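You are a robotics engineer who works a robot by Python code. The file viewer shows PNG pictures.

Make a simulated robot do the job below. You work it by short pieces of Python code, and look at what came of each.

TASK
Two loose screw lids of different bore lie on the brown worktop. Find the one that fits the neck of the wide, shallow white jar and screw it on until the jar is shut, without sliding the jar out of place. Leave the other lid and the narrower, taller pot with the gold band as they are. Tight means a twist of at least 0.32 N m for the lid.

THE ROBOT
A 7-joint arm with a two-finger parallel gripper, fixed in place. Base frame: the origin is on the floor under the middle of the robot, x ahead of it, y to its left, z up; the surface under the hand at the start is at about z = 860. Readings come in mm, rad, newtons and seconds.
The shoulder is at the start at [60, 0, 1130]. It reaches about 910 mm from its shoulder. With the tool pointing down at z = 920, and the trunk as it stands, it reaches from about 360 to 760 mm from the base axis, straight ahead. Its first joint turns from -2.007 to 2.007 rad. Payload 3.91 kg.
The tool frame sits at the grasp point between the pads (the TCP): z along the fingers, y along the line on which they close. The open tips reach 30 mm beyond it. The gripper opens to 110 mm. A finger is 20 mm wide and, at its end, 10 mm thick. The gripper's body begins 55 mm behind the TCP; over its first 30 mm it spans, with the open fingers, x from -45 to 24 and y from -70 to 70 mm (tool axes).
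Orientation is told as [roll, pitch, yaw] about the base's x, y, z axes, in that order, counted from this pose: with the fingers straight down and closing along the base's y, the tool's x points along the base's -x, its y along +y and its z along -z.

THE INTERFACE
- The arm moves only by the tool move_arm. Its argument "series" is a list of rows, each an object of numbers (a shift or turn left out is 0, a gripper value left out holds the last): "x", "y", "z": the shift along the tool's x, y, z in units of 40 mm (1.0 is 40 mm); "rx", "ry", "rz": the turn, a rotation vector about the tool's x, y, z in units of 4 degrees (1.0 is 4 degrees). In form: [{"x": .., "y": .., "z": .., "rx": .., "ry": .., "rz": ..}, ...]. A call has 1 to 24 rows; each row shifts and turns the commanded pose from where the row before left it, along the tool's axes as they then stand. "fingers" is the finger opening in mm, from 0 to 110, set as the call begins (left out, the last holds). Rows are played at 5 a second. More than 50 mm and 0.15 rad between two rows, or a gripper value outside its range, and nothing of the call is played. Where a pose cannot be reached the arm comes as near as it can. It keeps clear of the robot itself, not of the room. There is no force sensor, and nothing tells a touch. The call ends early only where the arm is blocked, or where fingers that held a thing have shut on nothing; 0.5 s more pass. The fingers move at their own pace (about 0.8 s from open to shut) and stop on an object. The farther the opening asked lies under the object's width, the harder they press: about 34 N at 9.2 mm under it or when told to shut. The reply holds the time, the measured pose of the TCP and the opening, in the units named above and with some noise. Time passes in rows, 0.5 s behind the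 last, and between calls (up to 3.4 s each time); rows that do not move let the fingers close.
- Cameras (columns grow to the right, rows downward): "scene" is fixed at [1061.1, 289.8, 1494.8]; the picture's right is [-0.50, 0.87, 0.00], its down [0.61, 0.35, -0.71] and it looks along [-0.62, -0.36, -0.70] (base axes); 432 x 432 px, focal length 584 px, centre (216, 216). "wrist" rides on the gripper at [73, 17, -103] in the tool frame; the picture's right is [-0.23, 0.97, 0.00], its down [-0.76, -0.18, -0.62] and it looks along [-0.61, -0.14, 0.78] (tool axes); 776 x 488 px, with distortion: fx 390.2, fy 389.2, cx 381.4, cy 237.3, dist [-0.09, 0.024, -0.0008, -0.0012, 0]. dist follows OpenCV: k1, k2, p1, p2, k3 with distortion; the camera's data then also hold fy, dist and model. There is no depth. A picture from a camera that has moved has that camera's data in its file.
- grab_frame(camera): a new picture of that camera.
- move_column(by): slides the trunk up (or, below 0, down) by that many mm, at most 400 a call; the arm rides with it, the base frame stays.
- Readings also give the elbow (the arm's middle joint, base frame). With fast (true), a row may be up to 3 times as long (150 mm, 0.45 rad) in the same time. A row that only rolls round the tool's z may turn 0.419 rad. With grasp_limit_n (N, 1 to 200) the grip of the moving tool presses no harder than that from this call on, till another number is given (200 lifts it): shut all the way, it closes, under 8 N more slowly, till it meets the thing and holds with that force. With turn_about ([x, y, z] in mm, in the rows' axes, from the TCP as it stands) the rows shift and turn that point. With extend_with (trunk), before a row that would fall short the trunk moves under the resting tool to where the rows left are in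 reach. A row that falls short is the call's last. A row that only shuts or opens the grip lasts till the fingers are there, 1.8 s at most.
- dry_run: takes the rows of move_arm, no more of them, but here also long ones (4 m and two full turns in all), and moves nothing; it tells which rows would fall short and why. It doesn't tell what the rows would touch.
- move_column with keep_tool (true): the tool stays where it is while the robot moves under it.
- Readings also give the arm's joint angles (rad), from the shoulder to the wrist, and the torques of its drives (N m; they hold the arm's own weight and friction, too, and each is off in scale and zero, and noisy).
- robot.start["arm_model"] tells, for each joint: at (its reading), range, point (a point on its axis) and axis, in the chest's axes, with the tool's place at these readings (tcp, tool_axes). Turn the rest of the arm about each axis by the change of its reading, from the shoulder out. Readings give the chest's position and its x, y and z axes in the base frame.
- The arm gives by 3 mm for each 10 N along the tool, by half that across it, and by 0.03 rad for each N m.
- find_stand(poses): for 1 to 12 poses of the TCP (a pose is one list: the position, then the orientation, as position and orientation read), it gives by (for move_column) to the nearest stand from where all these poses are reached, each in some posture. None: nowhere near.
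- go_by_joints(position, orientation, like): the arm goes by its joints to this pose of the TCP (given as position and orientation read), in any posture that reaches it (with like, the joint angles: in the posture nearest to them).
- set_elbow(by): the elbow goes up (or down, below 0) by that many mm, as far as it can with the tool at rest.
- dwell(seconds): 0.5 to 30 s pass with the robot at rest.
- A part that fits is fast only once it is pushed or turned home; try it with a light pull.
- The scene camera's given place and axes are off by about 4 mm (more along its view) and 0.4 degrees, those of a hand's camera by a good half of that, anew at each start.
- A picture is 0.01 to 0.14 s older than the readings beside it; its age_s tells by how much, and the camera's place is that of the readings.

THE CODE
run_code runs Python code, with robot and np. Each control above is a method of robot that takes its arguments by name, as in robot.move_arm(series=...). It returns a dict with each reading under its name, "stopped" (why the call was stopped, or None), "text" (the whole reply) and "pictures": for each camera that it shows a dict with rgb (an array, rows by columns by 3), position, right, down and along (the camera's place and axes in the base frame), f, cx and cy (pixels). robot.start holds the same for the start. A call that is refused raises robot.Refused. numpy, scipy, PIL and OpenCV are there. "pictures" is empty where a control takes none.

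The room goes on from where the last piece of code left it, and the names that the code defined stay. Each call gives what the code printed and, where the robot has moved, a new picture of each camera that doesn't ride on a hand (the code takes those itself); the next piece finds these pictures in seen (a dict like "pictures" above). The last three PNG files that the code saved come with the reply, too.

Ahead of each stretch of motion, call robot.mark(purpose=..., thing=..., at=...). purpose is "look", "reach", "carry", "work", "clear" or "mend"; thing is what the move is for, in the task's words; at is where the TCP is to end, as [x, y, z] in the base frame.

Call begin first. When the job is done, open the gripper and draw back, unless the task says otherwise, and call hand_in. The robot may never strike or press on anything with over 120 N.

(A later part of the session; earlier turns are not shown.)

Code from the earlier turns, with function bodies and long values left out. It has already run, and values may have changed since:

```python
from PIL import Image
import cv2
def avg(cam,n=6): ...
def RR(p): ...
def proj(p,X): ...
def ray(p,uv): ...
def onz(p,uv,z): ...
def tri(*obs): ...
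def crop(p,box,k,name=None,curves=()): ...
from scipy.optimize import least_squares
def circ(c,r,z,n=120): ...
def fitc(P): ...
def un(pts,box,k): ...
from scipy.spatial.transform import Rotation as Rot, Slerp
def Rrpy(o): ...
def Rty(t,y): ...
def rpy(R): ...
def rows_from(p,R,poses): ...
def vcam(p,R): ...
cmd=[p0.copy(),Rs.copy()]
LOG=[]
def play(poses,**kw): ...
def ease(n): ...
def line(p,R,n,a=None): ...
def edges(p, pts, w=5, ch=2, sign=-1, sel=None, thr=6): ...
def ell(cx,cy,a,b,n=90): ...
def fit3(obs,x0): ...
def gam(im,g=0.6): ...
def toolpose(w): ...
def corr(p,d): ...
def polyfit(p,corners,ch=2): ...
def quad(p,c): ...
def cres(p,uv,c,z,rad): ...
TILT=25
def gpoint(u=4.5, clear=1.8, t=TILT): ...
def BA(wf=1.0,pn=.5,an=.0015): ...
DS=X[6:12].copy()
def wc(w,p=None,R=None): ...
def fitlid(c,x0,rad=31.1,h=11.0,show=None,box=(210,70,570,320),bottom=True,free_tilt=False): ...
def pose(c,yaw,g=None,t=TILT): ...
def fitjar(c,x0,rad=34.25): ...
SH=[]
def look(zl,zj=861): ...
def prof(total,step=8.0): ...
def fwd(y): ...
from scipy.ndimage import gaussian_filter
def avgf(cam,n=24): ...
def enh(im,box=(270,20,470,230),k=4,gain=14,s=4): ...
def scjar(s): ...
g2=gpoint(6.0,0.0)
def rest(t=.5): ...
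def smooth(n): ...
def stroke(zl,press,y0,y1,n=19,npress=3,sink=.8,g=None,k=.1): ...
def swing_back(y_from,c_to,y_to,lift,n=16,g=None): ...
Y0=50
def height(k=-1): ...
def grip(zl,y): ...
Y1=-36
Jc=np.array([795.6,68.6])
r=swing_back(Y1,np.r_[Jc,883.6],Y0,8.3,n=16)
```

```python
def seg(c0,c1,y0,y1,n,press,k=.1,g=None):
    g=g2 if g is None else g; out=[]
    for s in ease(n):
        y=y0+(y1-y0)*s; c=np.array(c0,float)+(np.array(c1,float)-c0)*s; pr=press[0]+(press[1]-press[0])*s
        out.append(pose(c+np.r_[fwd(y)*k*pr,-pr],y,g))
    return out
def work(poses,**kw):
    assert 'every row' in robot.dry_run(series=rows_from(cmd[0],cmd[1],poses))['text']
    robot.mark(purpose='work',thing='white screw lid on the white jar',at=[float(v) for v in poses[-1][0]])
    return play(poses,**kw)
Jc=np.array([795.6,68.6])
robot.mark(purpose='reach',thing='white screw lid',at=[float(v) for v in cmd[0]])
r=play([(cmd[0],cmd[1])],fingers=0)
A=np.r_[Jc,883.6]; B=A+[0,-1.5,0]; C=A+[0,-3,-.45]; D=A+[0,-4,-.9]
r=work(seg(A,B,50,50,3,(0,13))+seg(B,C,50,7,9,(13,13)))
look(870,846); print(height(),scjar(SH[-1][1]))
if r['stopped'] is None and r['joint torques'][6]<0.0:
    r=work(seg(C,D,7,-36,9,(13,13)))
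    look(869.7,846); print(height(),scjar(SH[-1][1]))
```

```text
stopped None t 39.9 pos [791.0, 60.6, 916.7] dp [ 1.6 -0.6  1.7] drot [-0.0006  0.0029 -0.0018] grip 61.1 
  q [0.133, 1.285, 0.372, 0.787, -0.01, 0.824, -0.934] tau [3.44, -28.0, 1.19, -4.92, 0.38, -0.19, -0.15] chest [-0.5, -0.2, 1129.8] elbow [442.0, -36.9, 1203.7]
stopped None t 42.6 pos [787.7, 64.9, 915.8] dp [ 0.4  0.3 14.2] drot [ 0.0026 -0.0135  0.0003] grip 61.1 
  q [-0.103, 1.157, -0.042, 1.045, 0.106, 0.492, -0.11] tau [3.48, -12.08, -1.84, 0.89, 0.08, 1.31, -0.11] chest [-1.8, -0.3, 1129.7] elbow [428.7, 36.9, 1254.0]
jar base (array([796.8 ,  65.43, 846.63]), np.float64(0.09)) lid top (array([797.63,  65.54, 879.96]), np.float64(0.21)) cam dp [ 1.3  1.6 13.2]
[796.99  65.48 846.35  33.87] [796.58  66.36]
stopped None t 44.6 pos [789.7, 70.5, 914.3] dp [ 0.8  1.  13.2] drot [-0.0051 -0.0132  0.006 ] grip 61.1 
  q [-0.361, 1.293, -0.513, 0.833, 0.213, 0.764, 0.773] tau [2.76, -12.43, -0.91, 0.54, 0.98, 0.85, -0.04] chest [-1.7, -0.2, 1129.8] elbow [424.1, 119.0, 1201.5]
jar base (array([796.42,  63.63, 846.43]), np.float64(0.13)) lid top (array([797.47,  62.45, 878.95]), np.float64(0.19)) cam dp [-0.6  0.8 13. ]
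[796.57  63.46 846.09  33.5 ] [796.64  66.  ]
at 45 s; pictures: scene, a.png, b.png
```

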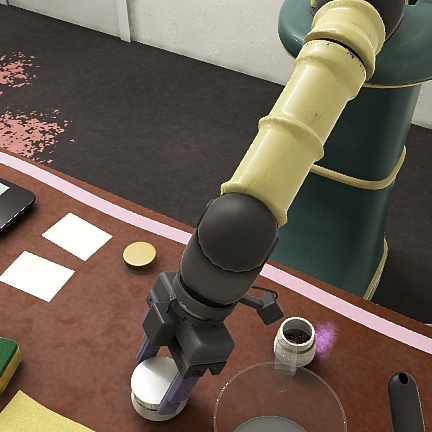

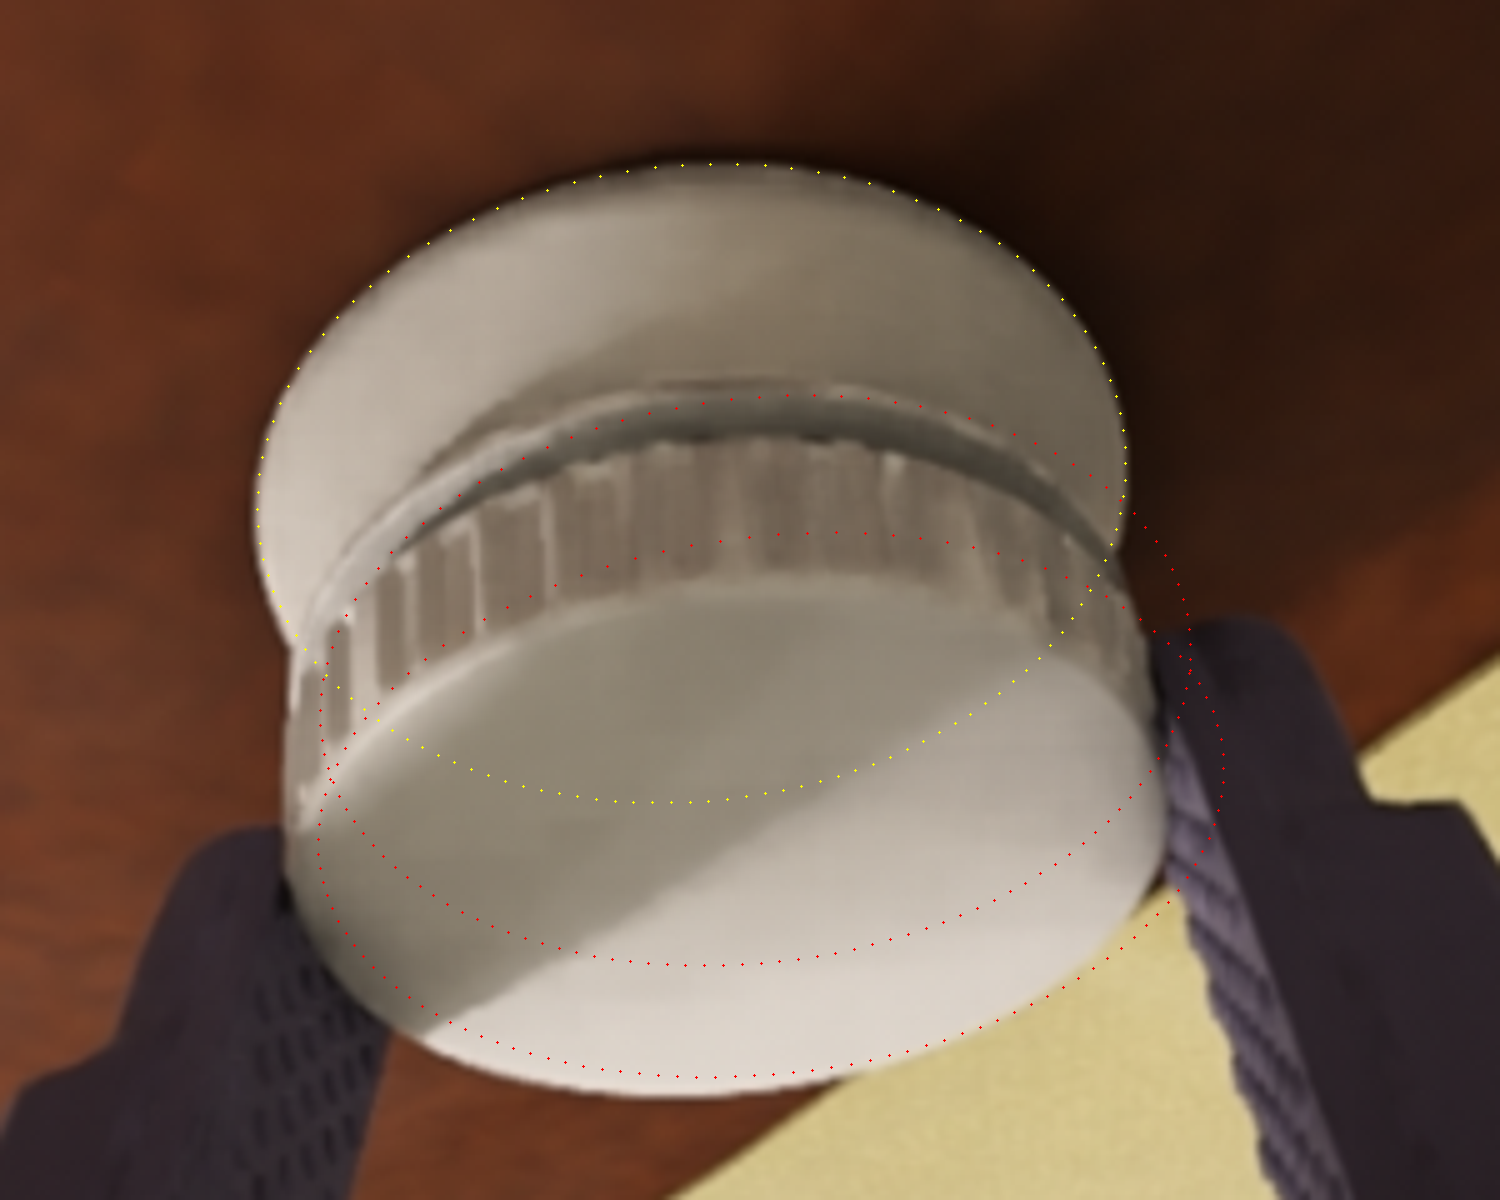

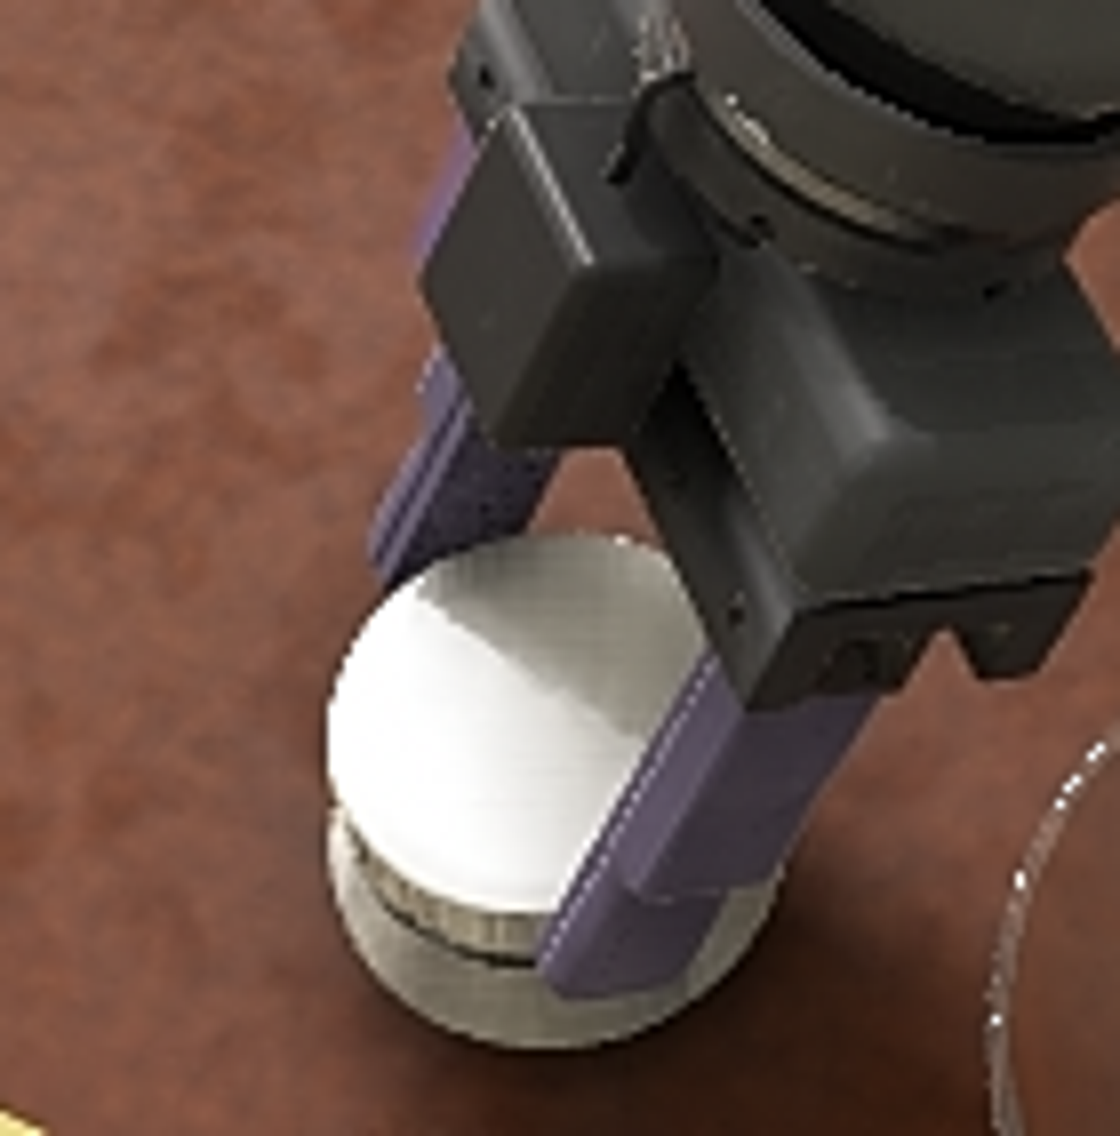

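```python
def unload_swing(c_now,press,y_now,c_free,c_to,y_to):
    r=work(seg(c_now,c_free,y_now,y_now,2,(press,0)))
    a=np.array(c_free,float); poses=[pose(a,y_now,g2)]
    n=int(np.ceil(abs(y_to-y_now)*1.5/8.3))
    for s in ease(n): poses.append(pose(a+(np.array(c_to)-a)*s,y_now+(y_to-y_now)*s,g2))
    assert 'every row' in robot.dry_run(series=rows_from(cmd[0],cmd[1],poses))['text']
    robot.mark(purpose='reach',thing='white screw lid, new grip for the next turn',at=[float(v) for v in poses[-1][0]])
    return play(poses,fingers=76)
Jc=np.array([797.2,67.9]); Y0=48
r=unload_swing(D,13,-36,np.array([796.6,65.5,882.6]),np.r_[Jc,883.0],Y0)
look(883,860)
print(height(),scjar(SH[-1][1]))
```

```text
stopped None t 45.2 pos [790.0, 71.5, 915.6] dp [1.2 0.3 1.6] drot [-0.003  -0.0011 -0.0025] grip 61.1 
  q [-0.363, 1.292, -0.515, 0.827, 0.213, 0.784, 0.78] tau [3.7, -28.23, -4.39, -4.84, -0.03, -0.16, -0.2] chest [0.1, -1.9, 1129.6] elbow [424.7, 118.0, 1205.1]
stopped None t 49.2 pos [793.1, 62.0, 915.3] dp [2.3 1.2 0.9] drot [-0.0017  0.0016 -0.0038] grip 76.2 
  q [0.127, 1.279, 0.36, 0.801, -0.009, 0.799, -0.899] tau [3.54, -28.4, 1.25, -5.41, 0.31, -0.4, -0.14] chest [0.3, -2.0, 1130.0] elbow [442.6, -35.6, 1205.6]
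jar base (array([796.21,  68.23, 859.03]), np.float64(0.1)) lid top (array([796.33,  68.35, 892.72]), np.float64(0.1)) cam dp [-0.   2.1  0.7]
[796.23  68.26 858.96  33.81] [795.94  67.13]
at 49 s; pictures: scene, a.png, b.png
```

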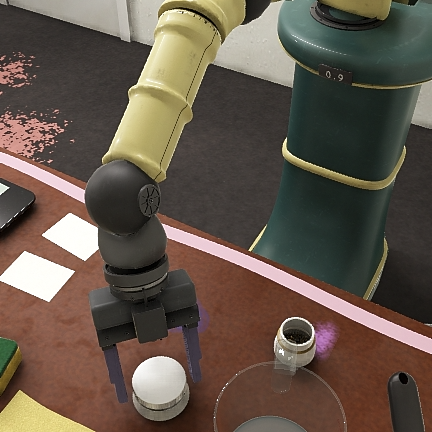

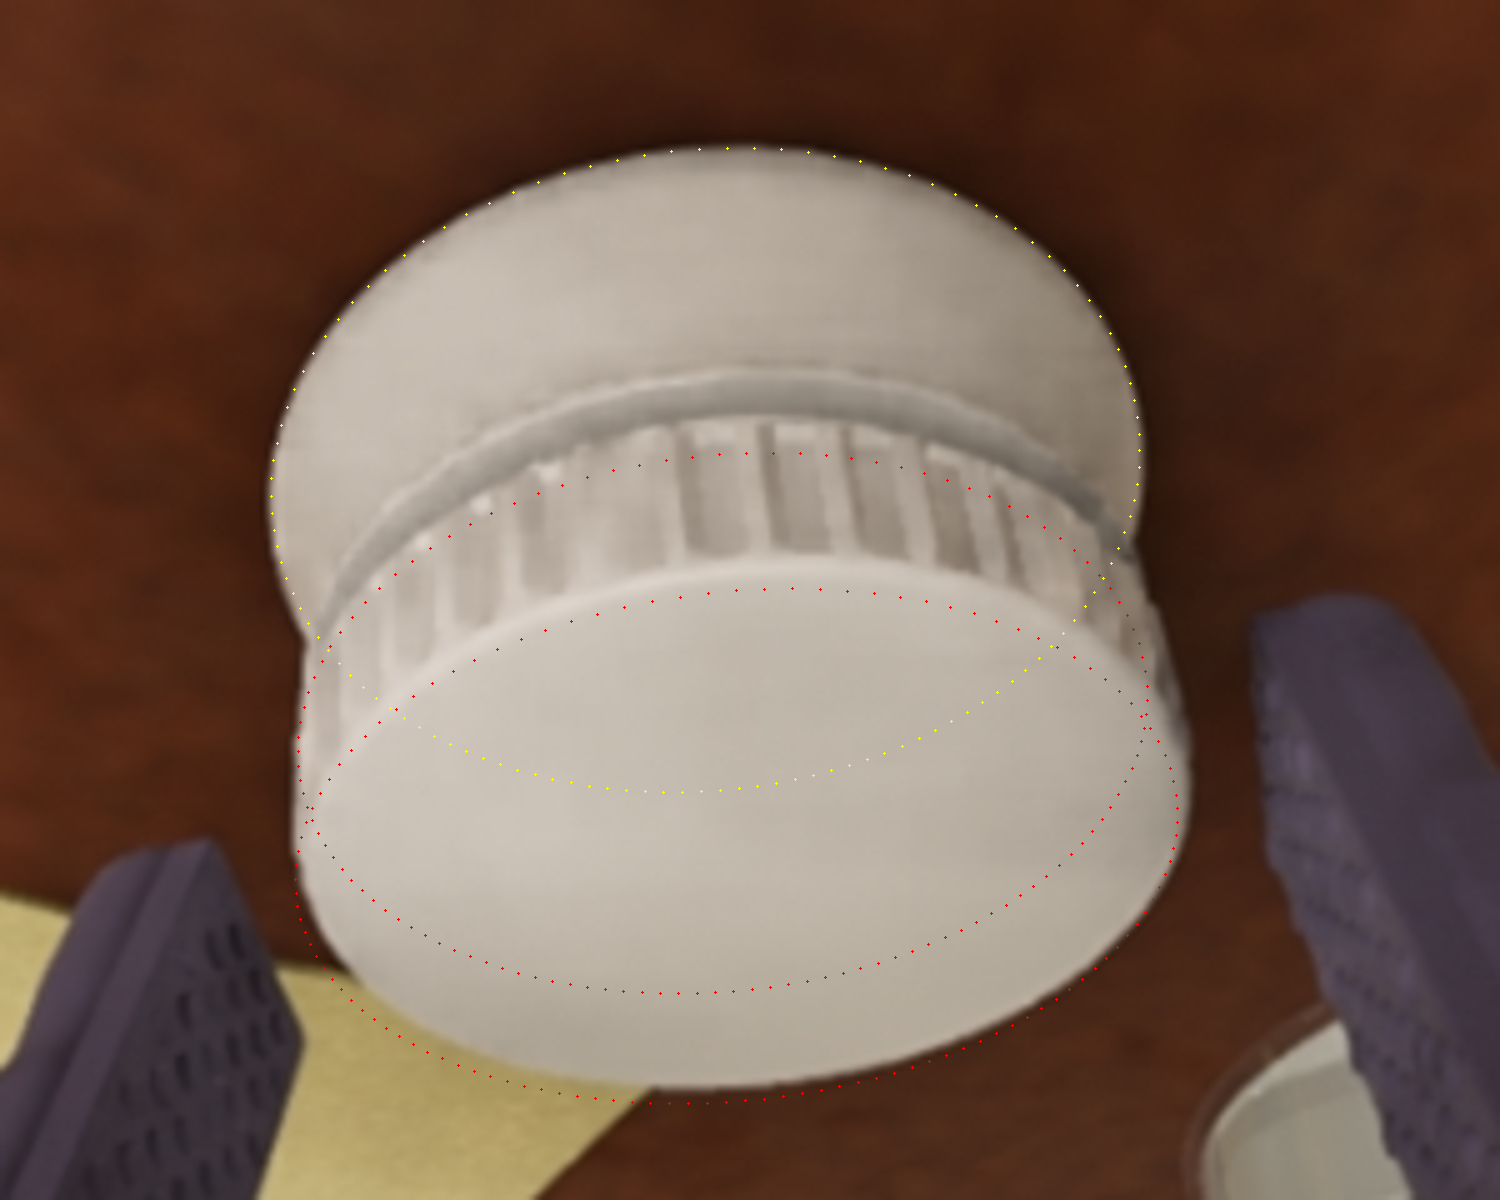

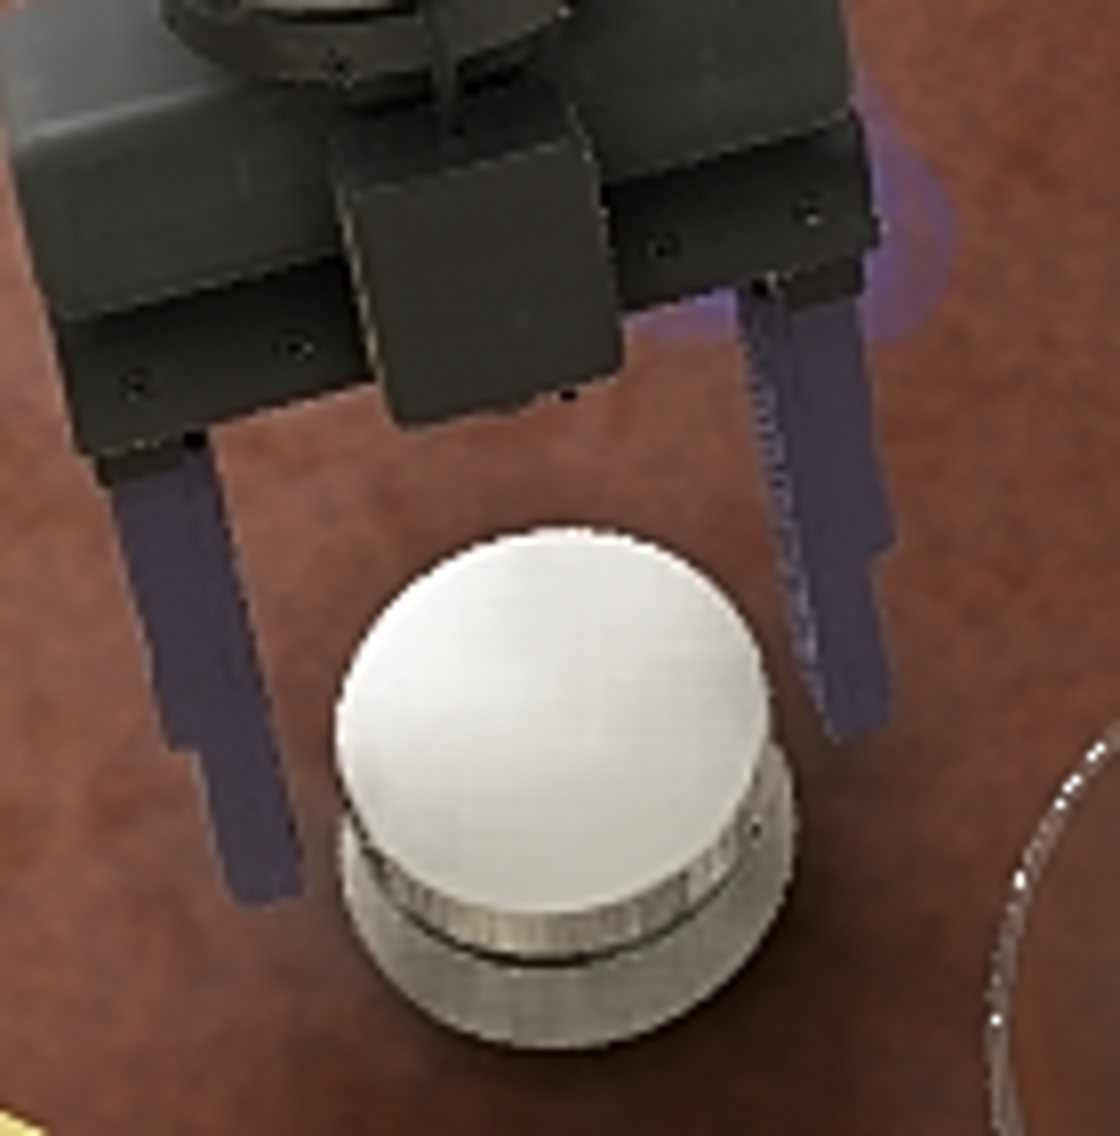

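```python
Jc=np.array([796.3,67.9])
r=grip(882.4,Y0)
A=np.r_[Jc,882.4]
def cen(y): return A+np.array([-.8,-1.8,0])+np.array([0,-2.7,-1.0])*(Y0-y)/86
PR=18; ycur=Y0; first=seg(A,cen(Y0),Y0,Y0,3,(0,PR))
for yn in (20,-8,-36):
    r=work(first+seg(cen(ycur),cen(yn),ycur,yn,7,(PR,PR))); first=[]; ycur=yn
    look(864,841); print(yn,height(),scjar(SH[-1][1]))
    if r['stopped'] is not None or r['joint torques'][6]>0.04: break
```

```text
stopped None t 50.2 pos [792.8, 61.6, 914.8] dp [2.9 0.8 1. ] drot [-0.0017  0.0016 -0.0038] grip 61.3 
  q [0.127, 1.279, 0.36, 0.801, -0.009, 0.799, -0.899] tau [3.62, -28.4, 0.93, -5.06, 0.28, -0.38, -0.11] chest [-0.0, -2.0, 1130.0] elbow [441.0, -38.0, 1206.2]
stopped None t 52.5 pos [791.0, 62.5, 914.5] dp [ 2.8 -0.  19. ] drot [ 0.0028 -0.0231  0.0063] grip 61.3 
  q [0.003, 1.175, 0.119, 1.016, 0.063, 0.522, -0.384] tau [3.0, -7.76, -1.79, 2.86, -0.03, 1.44, -0.01] chest [-3.5, -1.2, 1129.2] elbow [433.4, 3.4, 1244.4]
jar base (array([796.9 ,  65.48, 841.86]), np.float64(0.09)) lid top (array([798.73,  65.93, 873.95]), np.float64(0.24)) cam dp [ 1.5  1.  17.5]
20 [797.07  65.56 841.58  32.99] [797.81  64.4 ]
stopped None t 54.3 pos [790.0, 64.6, 913.6] dp [ 2.2 -0.8 18.4] drot [-0.0037 -0.0204  0.0052] grip 61.3 
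  q [-0.222, 1.18, -0.23, 1.023, 0.154, 0.515, 0.197] tau [3.67, -7.52, -0.93, 2.84, 0.45, 2.09, 0.04] chest [-3.5, -0.8, 1129.2] elbow [427.2, 73.7, 1242.9]
jar base (array([796.78,  63.97, 841.63]), np.float64(0.1)) lid top (array([796.48,  64.3 , 874.44]), np.float64(0.22)) cam dp [ 1.1 -0.2 18.5]
-8 [796.89  63.95 841.47  32.68] [797.85  64.67]
stopped None t 55.9 pos [791.2, 68.8, 913.7] dp [ 2.   0.7 18.9] drot [-0.0078 -0.0186  0.0095] grip 61.3 
  q [-0.361, 1.299, -0.517, 0.831, 0.213, 0.756, 0.771] tau [2.21, -7.08, 1.42, 2.67, 1.57, 1.83, 0.16] chest [-3.7, -1.1, 1129.3] elbow [424.4, 117.8, 1204.5]
jar base (array([796.53,  62.48, 841.11]), np.float64(0.14)) lid top (array([797.32,  61.54, 873.18]), np.float64(0.18)) cam dp [ 1.1  0.9 18.9]
-36 [796.61  62.36 840.91  32.79] [797.84  64.93]
at 56 s; pictures: scene, a.png, b.png
```

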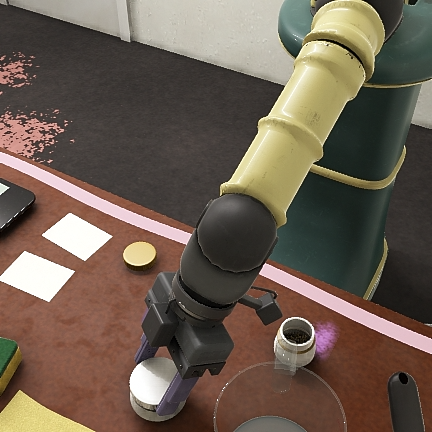

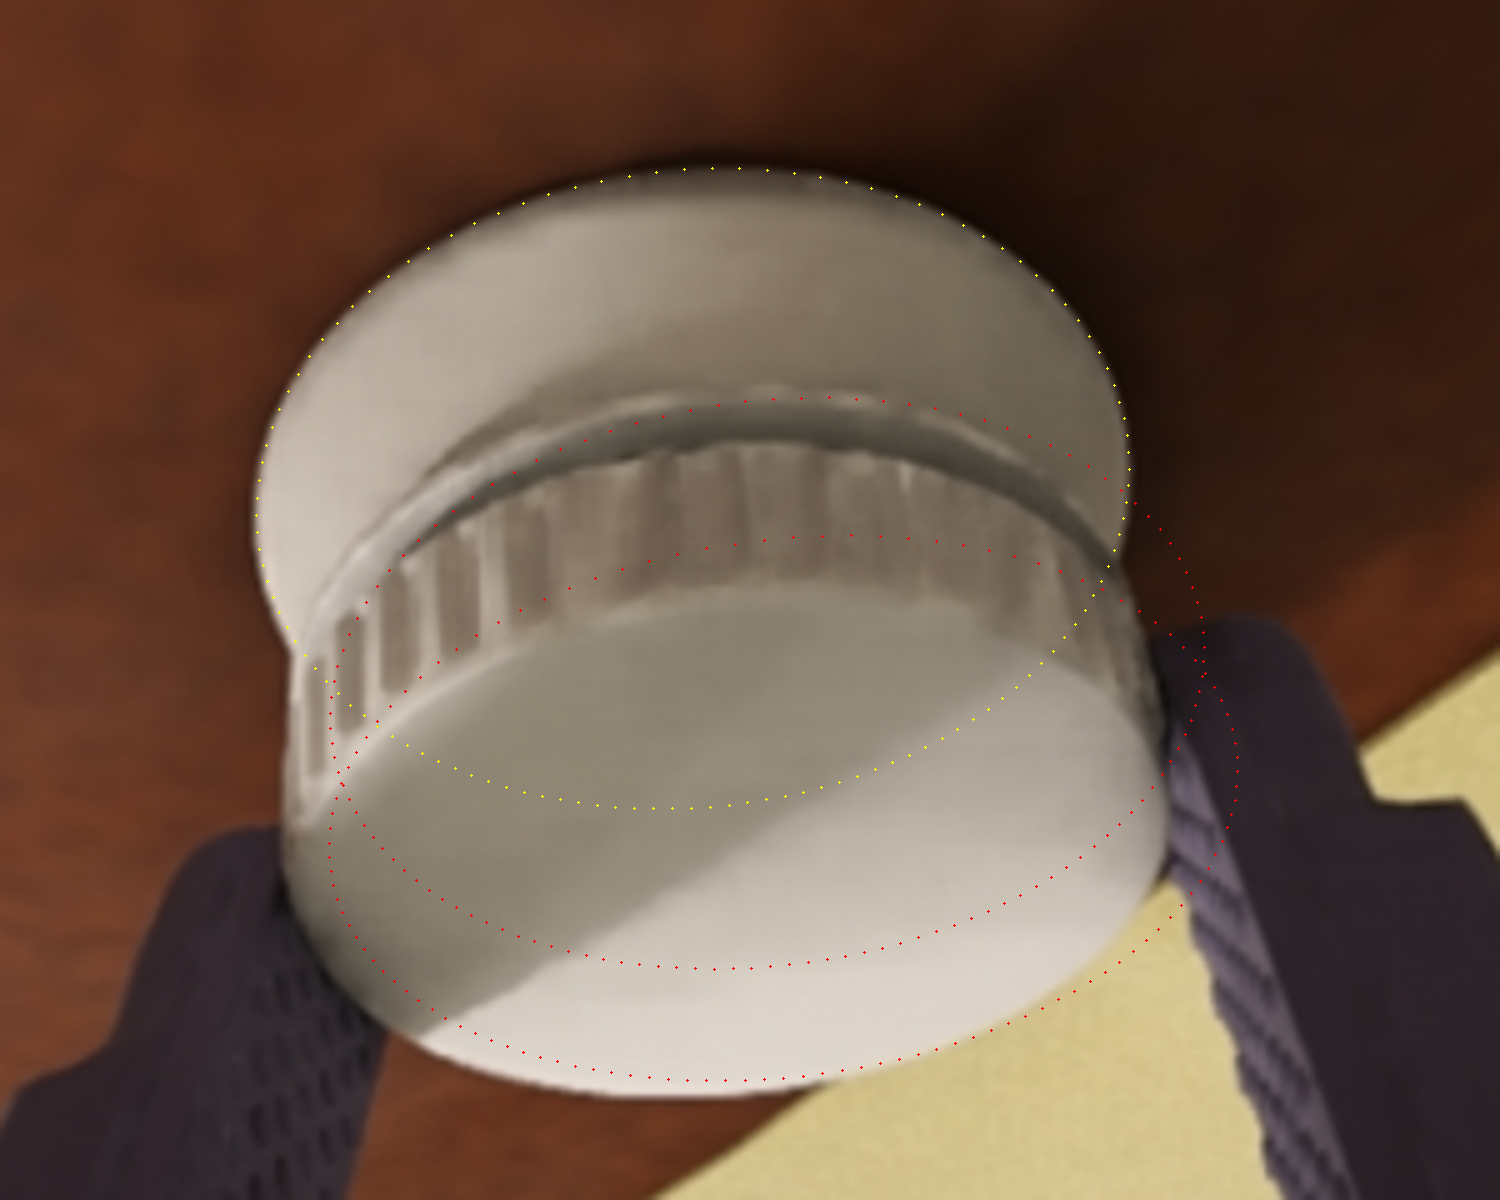

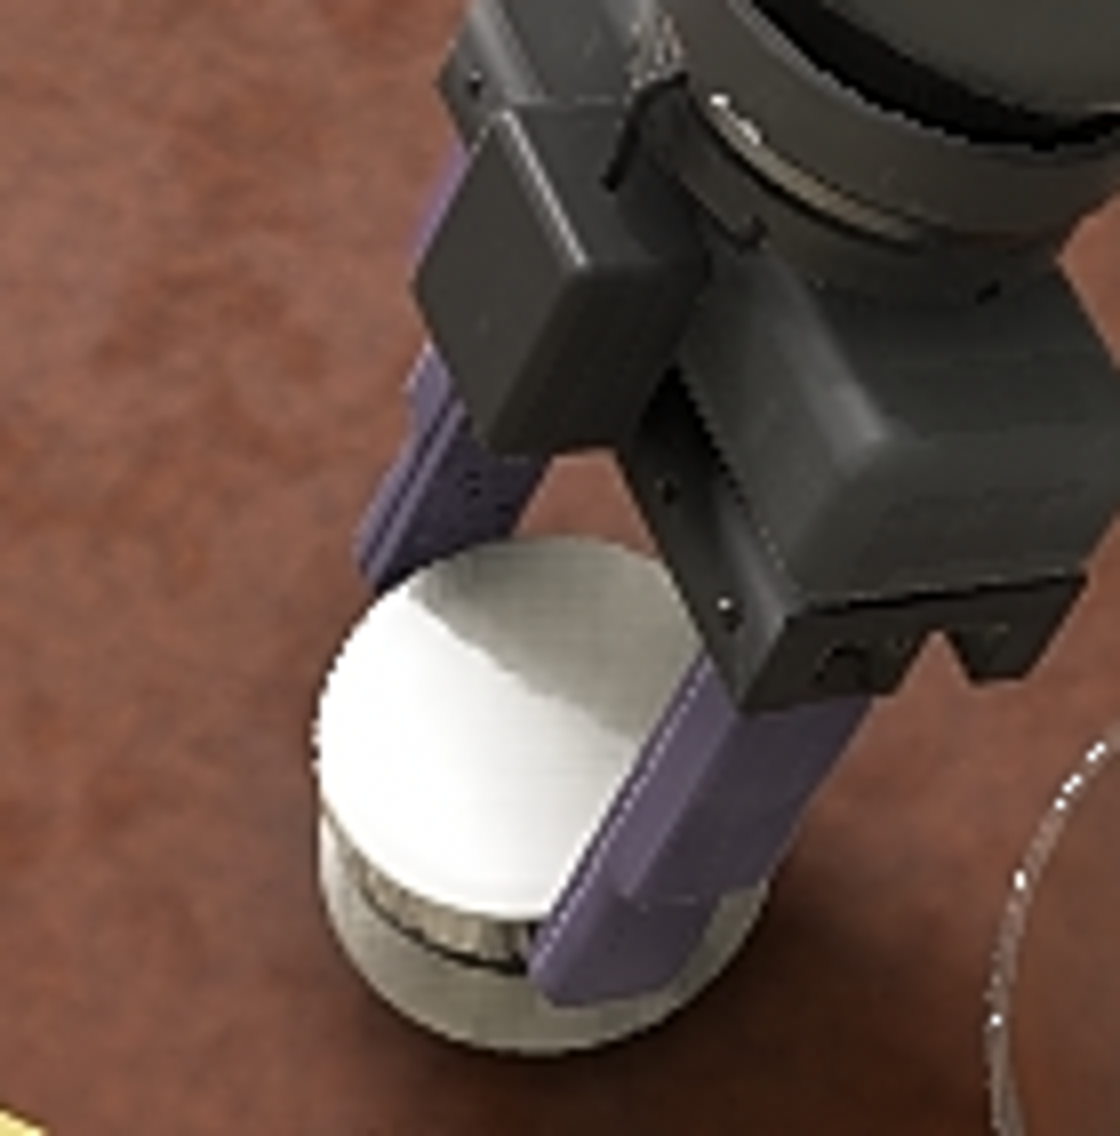

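```python
for i in range(2): r=rest(.5)
AM=robot.start['arm_model']
def fk(r):
    q=np.array(r['joint angles'])-AM['at']; R=np.eye(3); t=np.zeros(3); P=[];Ax=[];Rs_=[]
    for i in range(7):
        p=R@np.array(AM['point'][i])+t; a=R@np.array(AM['axis'][i]); a/=np.linalg.norm(a); P.append(p); Ax.append(a)
        Q=Rot.from_rotvec(a*q[i]).as_matrix(); R=Q@R; t=Q@(t-p)+p; Rs_.append((R,t))
    tcp=R@np.array(AM['tcp'])+t; Rt=R@np.array(AM['tool_axes']).T
    return np.array(P)/1000,np.array(Ax),tcp/1000,Rt
def greg(r):
    P,Ax,tcp,Rt=fk(r); up=np.array([0,0,9.81]); M=np.zeros((7,5))
    for k,(pt,last) in enumerate([(P[3],2),(P[5],4),(tcp-Rt[:,2]*.1,6)]):
        for i in range(last+1): M[i,k]=Ax[i]@np.cross(pt-P[i],up)
    for i in range(7): M[i,3]=Ax[i]@np.cross(Rt[:,0]*.01,up); M[i,4]=Ax[i]@np.cross(Rt[:,1]*.01,up)
    return np.c_[M,np.eye(7)]
free=[robot.start]+[l[2] for l in LOG if l[2]['grip_width']>70 or l[2]['clock']<9]
sg=np.array([.2,.35,.2,.2,.05,.06,.025])
Aa=np.vstack([greg(f)/sg[:,None] for f in free]); bb=np.concatenate([np.array(f['joint torques'])/sg for f in free])
th=np.linalg.lstsq(Aa,bb,rcond=None)[0]; print(th.round(3),((Aa@th-bb).reshape(-1,7)*sg).std(0).round(3))
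def wrench(r):
    P,Ax,tcp,Rt=fk(r); c=tcp+Rt@g2/1000; d=np.array(r['joint torques'])-greg(r)@th
    Jt=np.c_[np.cross(Ax,c-P),Ax]; s=np.sqrt(sg**2+(.04*d)**2)
    Wp=np.diag([1/8,1/8,1/100,1/.25,1/.25,1/2.]); H=(Jt/s[:,None]).T@(Jt/s[:,None])+Wp@Wp
    w=np.linalg.solve(H,(Jt/s[:,None]).T@(d/s)); return w.round(2),np.sqrt(np.diag(np.linalg.inv(H)))[5].round(2),d[6].round(3)
for l in LOG[5:]:
    if l[2]['grip_width']<70: print(l[2]['clock'],*wrench(l[2]))
```

```text
t 56.4 dp [ 2.   0.8 18.9] drot [-0.0079 -0.0186  0.0035] grip 61.3 q [-0.361, 1.299, -0.518, 0.829, 0.213, 0.759, 0.777] tau [2.17, -6.64, 1.23, 2.48, 1.48, 1.76, 0.04]
t 56.9 dp [ 2.   0.9 18.9] drot [-0.0073 -0.0178  0.0025] grip 61.3 q [-0.361, 1.299, -0.52, 0.827, 0.213, 0.761, 0.778] tau [2.54, -7.06, 1.33, 2.61, 1.43, 1.67, 0.0]
[ 3.78   0.897  1.263  1.307  0.473  3.696 -0.232 -1.494  0.641  0.049 -0.125 -0.151] [0.198 0.322 0.179 0.157 0.034 0.05  0.024]
10.3 [ 1.91 -0.64 -5.67  0.12  0.12  0.1 ] 0.1 -0.028
12.8 [-1.94 -1.85 -5.18  0.28  0.16  0.06] 0.08 0.022
18.3 [-0.35 -0.08 -0.65 -0.02 -0.02 -0.  ] 0.1 -0.008
23.1 [  1.62   1.24 -11.14  -0.14   0.01  -0.09] 0.09 0.042
23.6 [  2.2    1.68 -10.49  -0.27   0.31  -0.24] 0.09 0.062
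24.1 [  1.49   1.19 -10.49  -0.13   0.21  -0.1 ] 0.09 0.002
24.6 [  1.22   1.32 -10.63  -0.16   0.16  -0.08] 0.09 -0.009
30.1 [ 0.22  0.07 -1.37  0.05 -0.04  0.01] 0.09 -0.008
34.7 [  2.15   3.86 -15.5   -0.12   0.05  -0.09] 0.09 0.053
39.9 [-0.35  0.3  -0.94  0.07 -0.    0.04] 0.09 -0.018
42.6 [  2.02   0.3  -20.47  -0.02   0.22  -0.02] 0.07 0.021
44.6 [  1.34   1.56 -20.95  -0.22   0.1   -0.2 ] 0.1 0.091
45.2 [-0.75 -0.02 -0.26  0.15  0.15  0.09] 0.09 -0.068
50.2 [-0.19  0.19 -0.79 -0.05 -0.08 -0.07] 0.09 0.022
52.5 [  3.46   1.26 -27.42   0.09   0.13  -0.08] 0.08 0.122
54.3 [  0.92   0.34 -25.61  -0.02   0.23  -0.21] 0.08 0.171
55.9 [ -0.38   2.58 -27.56  -0.18   0.15  -0.43] 0.1 0.291
56.4 [ -0.13   2.48 -27.48  -0.22   0.16  -0.31] 0.1 0.171
56.9 [  0.3    1.97 -27.9   -0.17   0.15  -0.24] 0.1 0.131
at 57 s; pictures: scene
```

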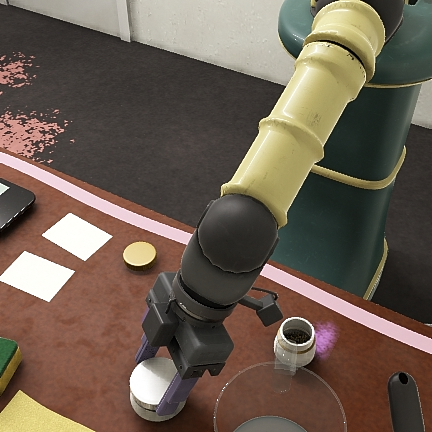

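```python
def unwrap(k,rad=31.1):
    w,s,c,j,l=SH[k]; h=height(k); d=c['position'][:2]-h[:2]; a0=np.arctan2(d[1],d[0])
    an=a0+np.radians(np.arange(-60,60,.25)); zz=np.arange(38,12,-.125)
    Aa,Z=np.meshgrid(an,zz); P=np.c_[h[0]+rad*np.cos(Aa.ravel()),h[1]+rad*np.sin(Aa.ravel()),h[2]+Z.ravel()]
    uv=proj(c,P).reshape(*Aa.shape,2).astype(np.float32); im=cv2.remap(c['rgb'],uv[...,0],uv[...,1],cv2.INTER_CUBIC).astype(float).mean(2)
    return im,zz
T=[]
for k in range(len(SH)):
    im,zz=unwrap(k); v=np.clip(128+4*(im-gaussian_filter(im,25)),0,255).astype(np.uint8); v=cv2.cvtColor(v,cv2.COLOR_GRAY2RGB)
    cv2.putText(v,str(k),(3,18),0,.6,(255,0,0),2)
    for z in (18,23,34): v[int((38-z)*8),::6]=(0,255,0)
    T.append(v)
while len(T)%3: T.append(np.zeros_like(T[0]))
Image.fromarray(np.vstack([np.hstack(T[i:i+3]) for i in range(0,len(T),3)])).save('a.png')
def sclid(s):
    c=corr(s,DS); j=scjar(s); z=894.
    for w in (4,2.5):
        e=edges(c,proj(c,circ(j,31.1,z,160)),w,sel=lambda a,n:n[1]<-0.9)
        z=least_squares(lambda v:cres(c,e,j,v[0],31.1),[z],loss='soft_l1',f_scale=.2).x[0]
    return round(z,2)
print([(k,sclid(SH[k][1])) for k in range(len(SH))])
```

```text
[(0, np.float64(895.95)), (1, np.float64(895.63)), (2, np.float64(895.89)), (3, np.float64(895.89)), (4, np.float64(894.63)), (5, np.float64(894.61)), (6, np.float64(894.94)), (7, np.float64(893.75)), (8, np.float64(894.3)), (9, np.float64(893.84)), (10, np.float64(892.83)), (11, np.float64(893.43)), (12, np.float64(892.94)), (13, np.float64(892.83)), (14, np.float64(892.49))]
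at 57 s; pictures: a.png
```

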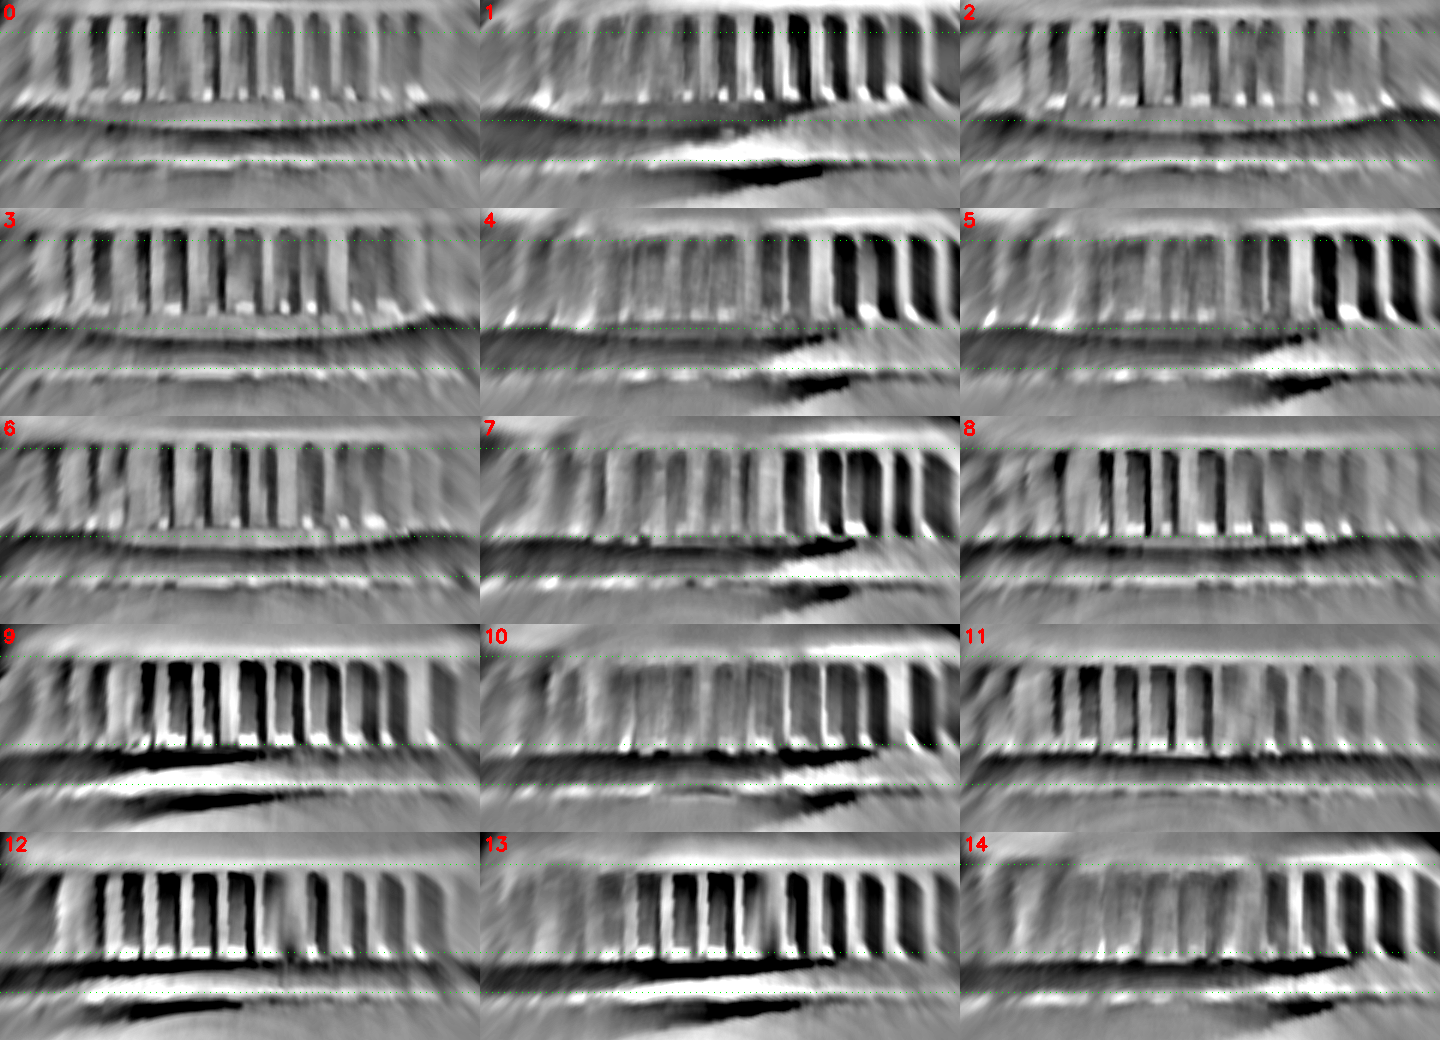

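```python
Jc=np.array([795.0,62.0]); Y0=18
cf=np.array([795.0,59.3,881.8])
r=work(seg(cen(-36) if False else A+np.array([-.8,-1.8,0])+np.array([0,-2.7,-1.0])*84/86,cf,-36,-36,4,(18,0)))
s=avg('scene'); js=scjar(s); print(js)
Jc=js+[.6,1.0]
poses=[pose(cf,-36,g2)]+[pose(cf+(np.r_[Jc,882.0]-cf)*s_,-36+(Y0+36)*s_,g2) for s_ in ease(11)]
robot.mark(purpose='reach',thing='white screw lid, new grip for the last twist',at=[float(v) for v in poses[-1][0]])
r=play(poses,fingers=76)
look(882,860); print(height(),scjar(SH[-1][1]),sclid(SH[-1][1]))
```

```text
stopped None t 58.0 pos [790.4, 64.9, 914.1] dp [ 3.2 -0.1  0.9] drot [ 0.0026  0.0035 -0.0027] grip 61.3 
  q [-0.351, 1.283, -0.508, 0.843, 0.218, 0.775, 0.763] tau [3.9, -28.48, -4.84, -5.41, -0.13, -0.34, -0.18] chest [0.4, -0.6, 1129.0] elbow [428.1, 112.7, 1207.0]
[795.05  61.04]
stopped None t 60.9 pos [787.4, 59.6, 914.4] dp [0.9 0.5 1. ] drot [-0.0047 -0.0001 -0.0053] grip 75.2 
  q [-0.017, 1.159, 0.082, 1.033, 0.072, 0.532, -0.33] tau [3.65, -27.54, -0.6, -5.79, 0.18, -0.4, -0.13] chest [0.3, -0.7, 1129.2] elbow [429.7, 8.9, 1250.9]
jar base (array([796.62,  61.03, 858.8 ]), np.float64(0.1)) lid top (array([797.07,  61.1 , 892.15]), np.float64(0.11)) cam dp [1.1 0.7 1.2]
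[796.64  61.04 858.77  33.49] [795.74  60.77] 893.12
at 61 s; pictures: scene, a.png, b.png
```

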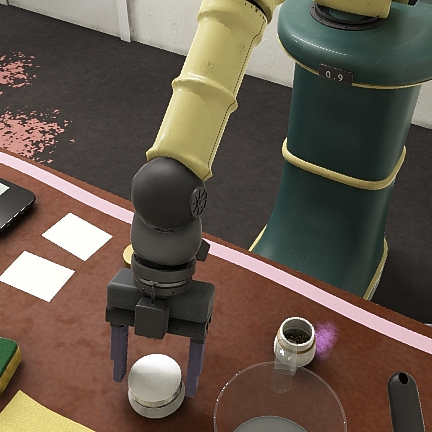

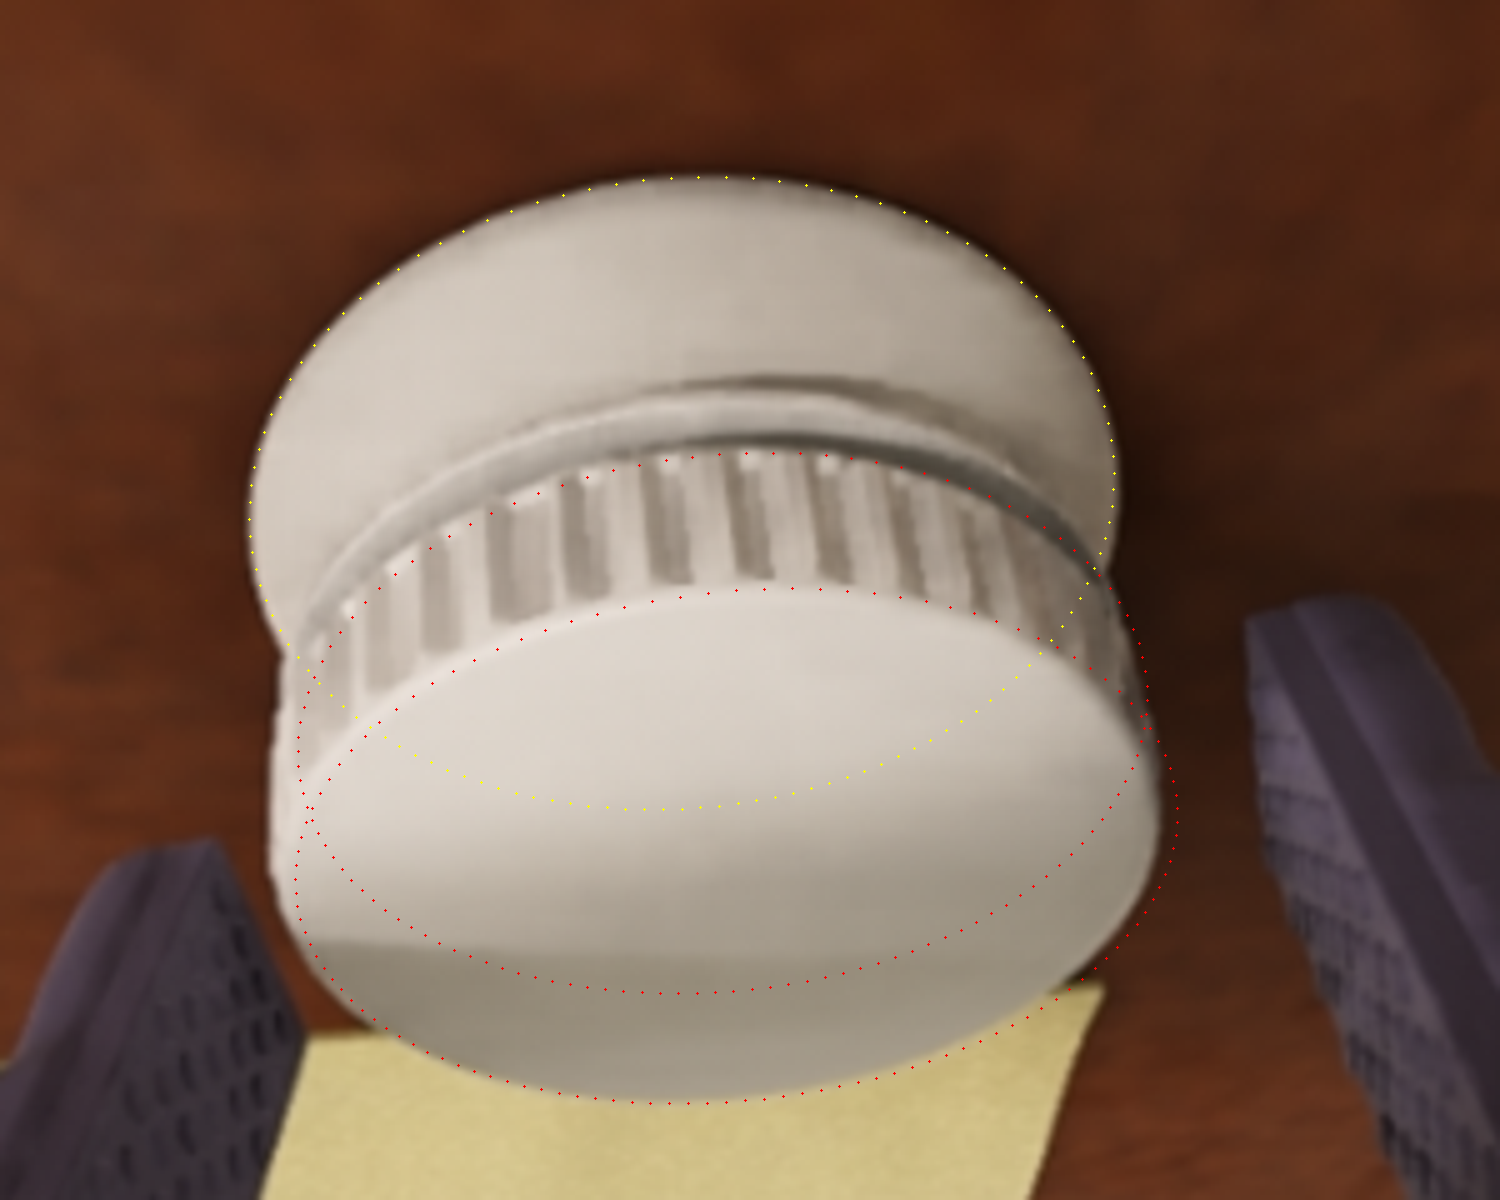

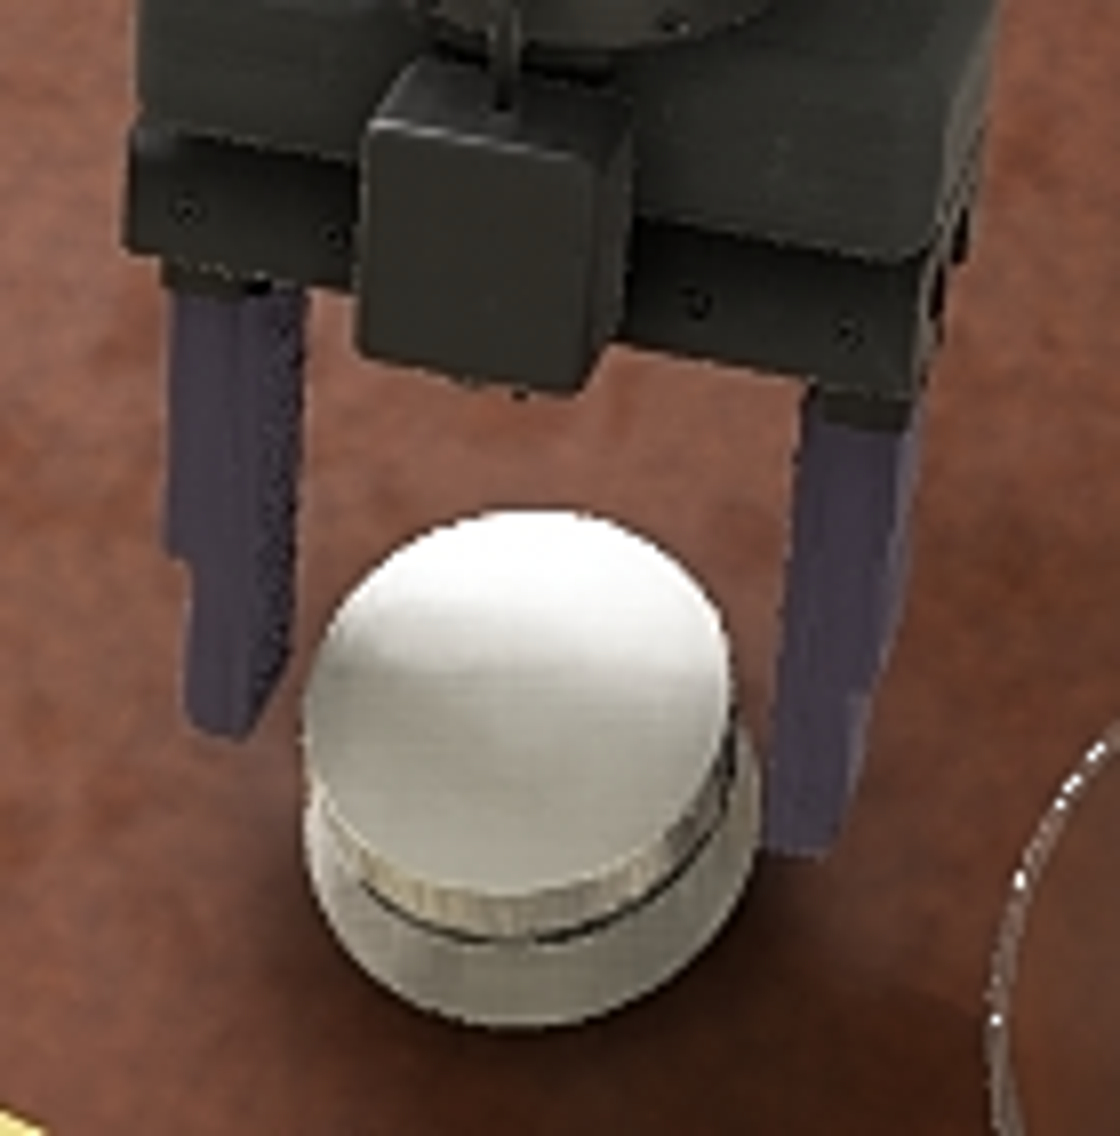

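```python
Jc=np.array([796.2,61.3])
r=grip(881.8,Y0)
A=np.r_[Jc,881.8]
def lp(y,pr):
    c=A+np.r_[fwd(y)*.03*pr,-pr]+[0,(y-Y0)*.06,0]
    R=Rot.from_rotvec([0,.00105*pr,0]).as_matrix()@Rty(TILT,y); return (c-R@g2,R)
PR=30
r=work([lp(Y0,PR*s) for s in ease(5)]+[lp(y,PR) for y in (17,14.5,11,7.5,4,.5,-3)])
print(wrench(r))
look(851.8,829); print(height(),scjar(SH[-1][1]),sclid(SH[-1][1]))
```

```text
stopped None t 61.9 pos [789.8, 59.8, 913.7] dp [2.7 1.5 0.5] drot [-0.0053  0.0018 -0.0053] grip 61.4 
  q [-0.016, 1.161, 0.082, 1.03, 0.072, 0.534, -0.332] tau [3.4, -27.08, -0.96, -5.32, 0.14, -0.55, -0.13] chest [0.2, -0.6, 1129.2] elbow [429.7, 8.9, 1250.9]
stopped None t 64.8 pos [792.0, 61.2, 914.5] dp [ 3.5  0.7 31. ] drot [-0.001  -0.0371  0.013 ] grip 61.4 
  q [-0.166, 1.187, -0.154, 0.993, 0.127, 0.534, 0.086] tau [3.47, 6.38, -0.36, 9.26, 0.48, 3.4, 0.18] chest [-4.3, -1.0, 1129.4] elbow [429.4, 56.6, 1241.8]
(array([  1.91,   0.81, -43.97,  -0.15,   0.05,  -0.42]), np.float64(0.07), np.float64(0.312))
jar base (array([796.07,  59.94, 830.82]), np.float64(0.19)) lid top (array([795.97,  60.08, 862.2 ]), np.float64(0.3)) cam dp [ 1.5  1.4 30.3]
[796.06  59.98 830.84  31.29] [799.54  61.26] 892.78
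at 65 s; pictures: scene, a.png, b.png
```

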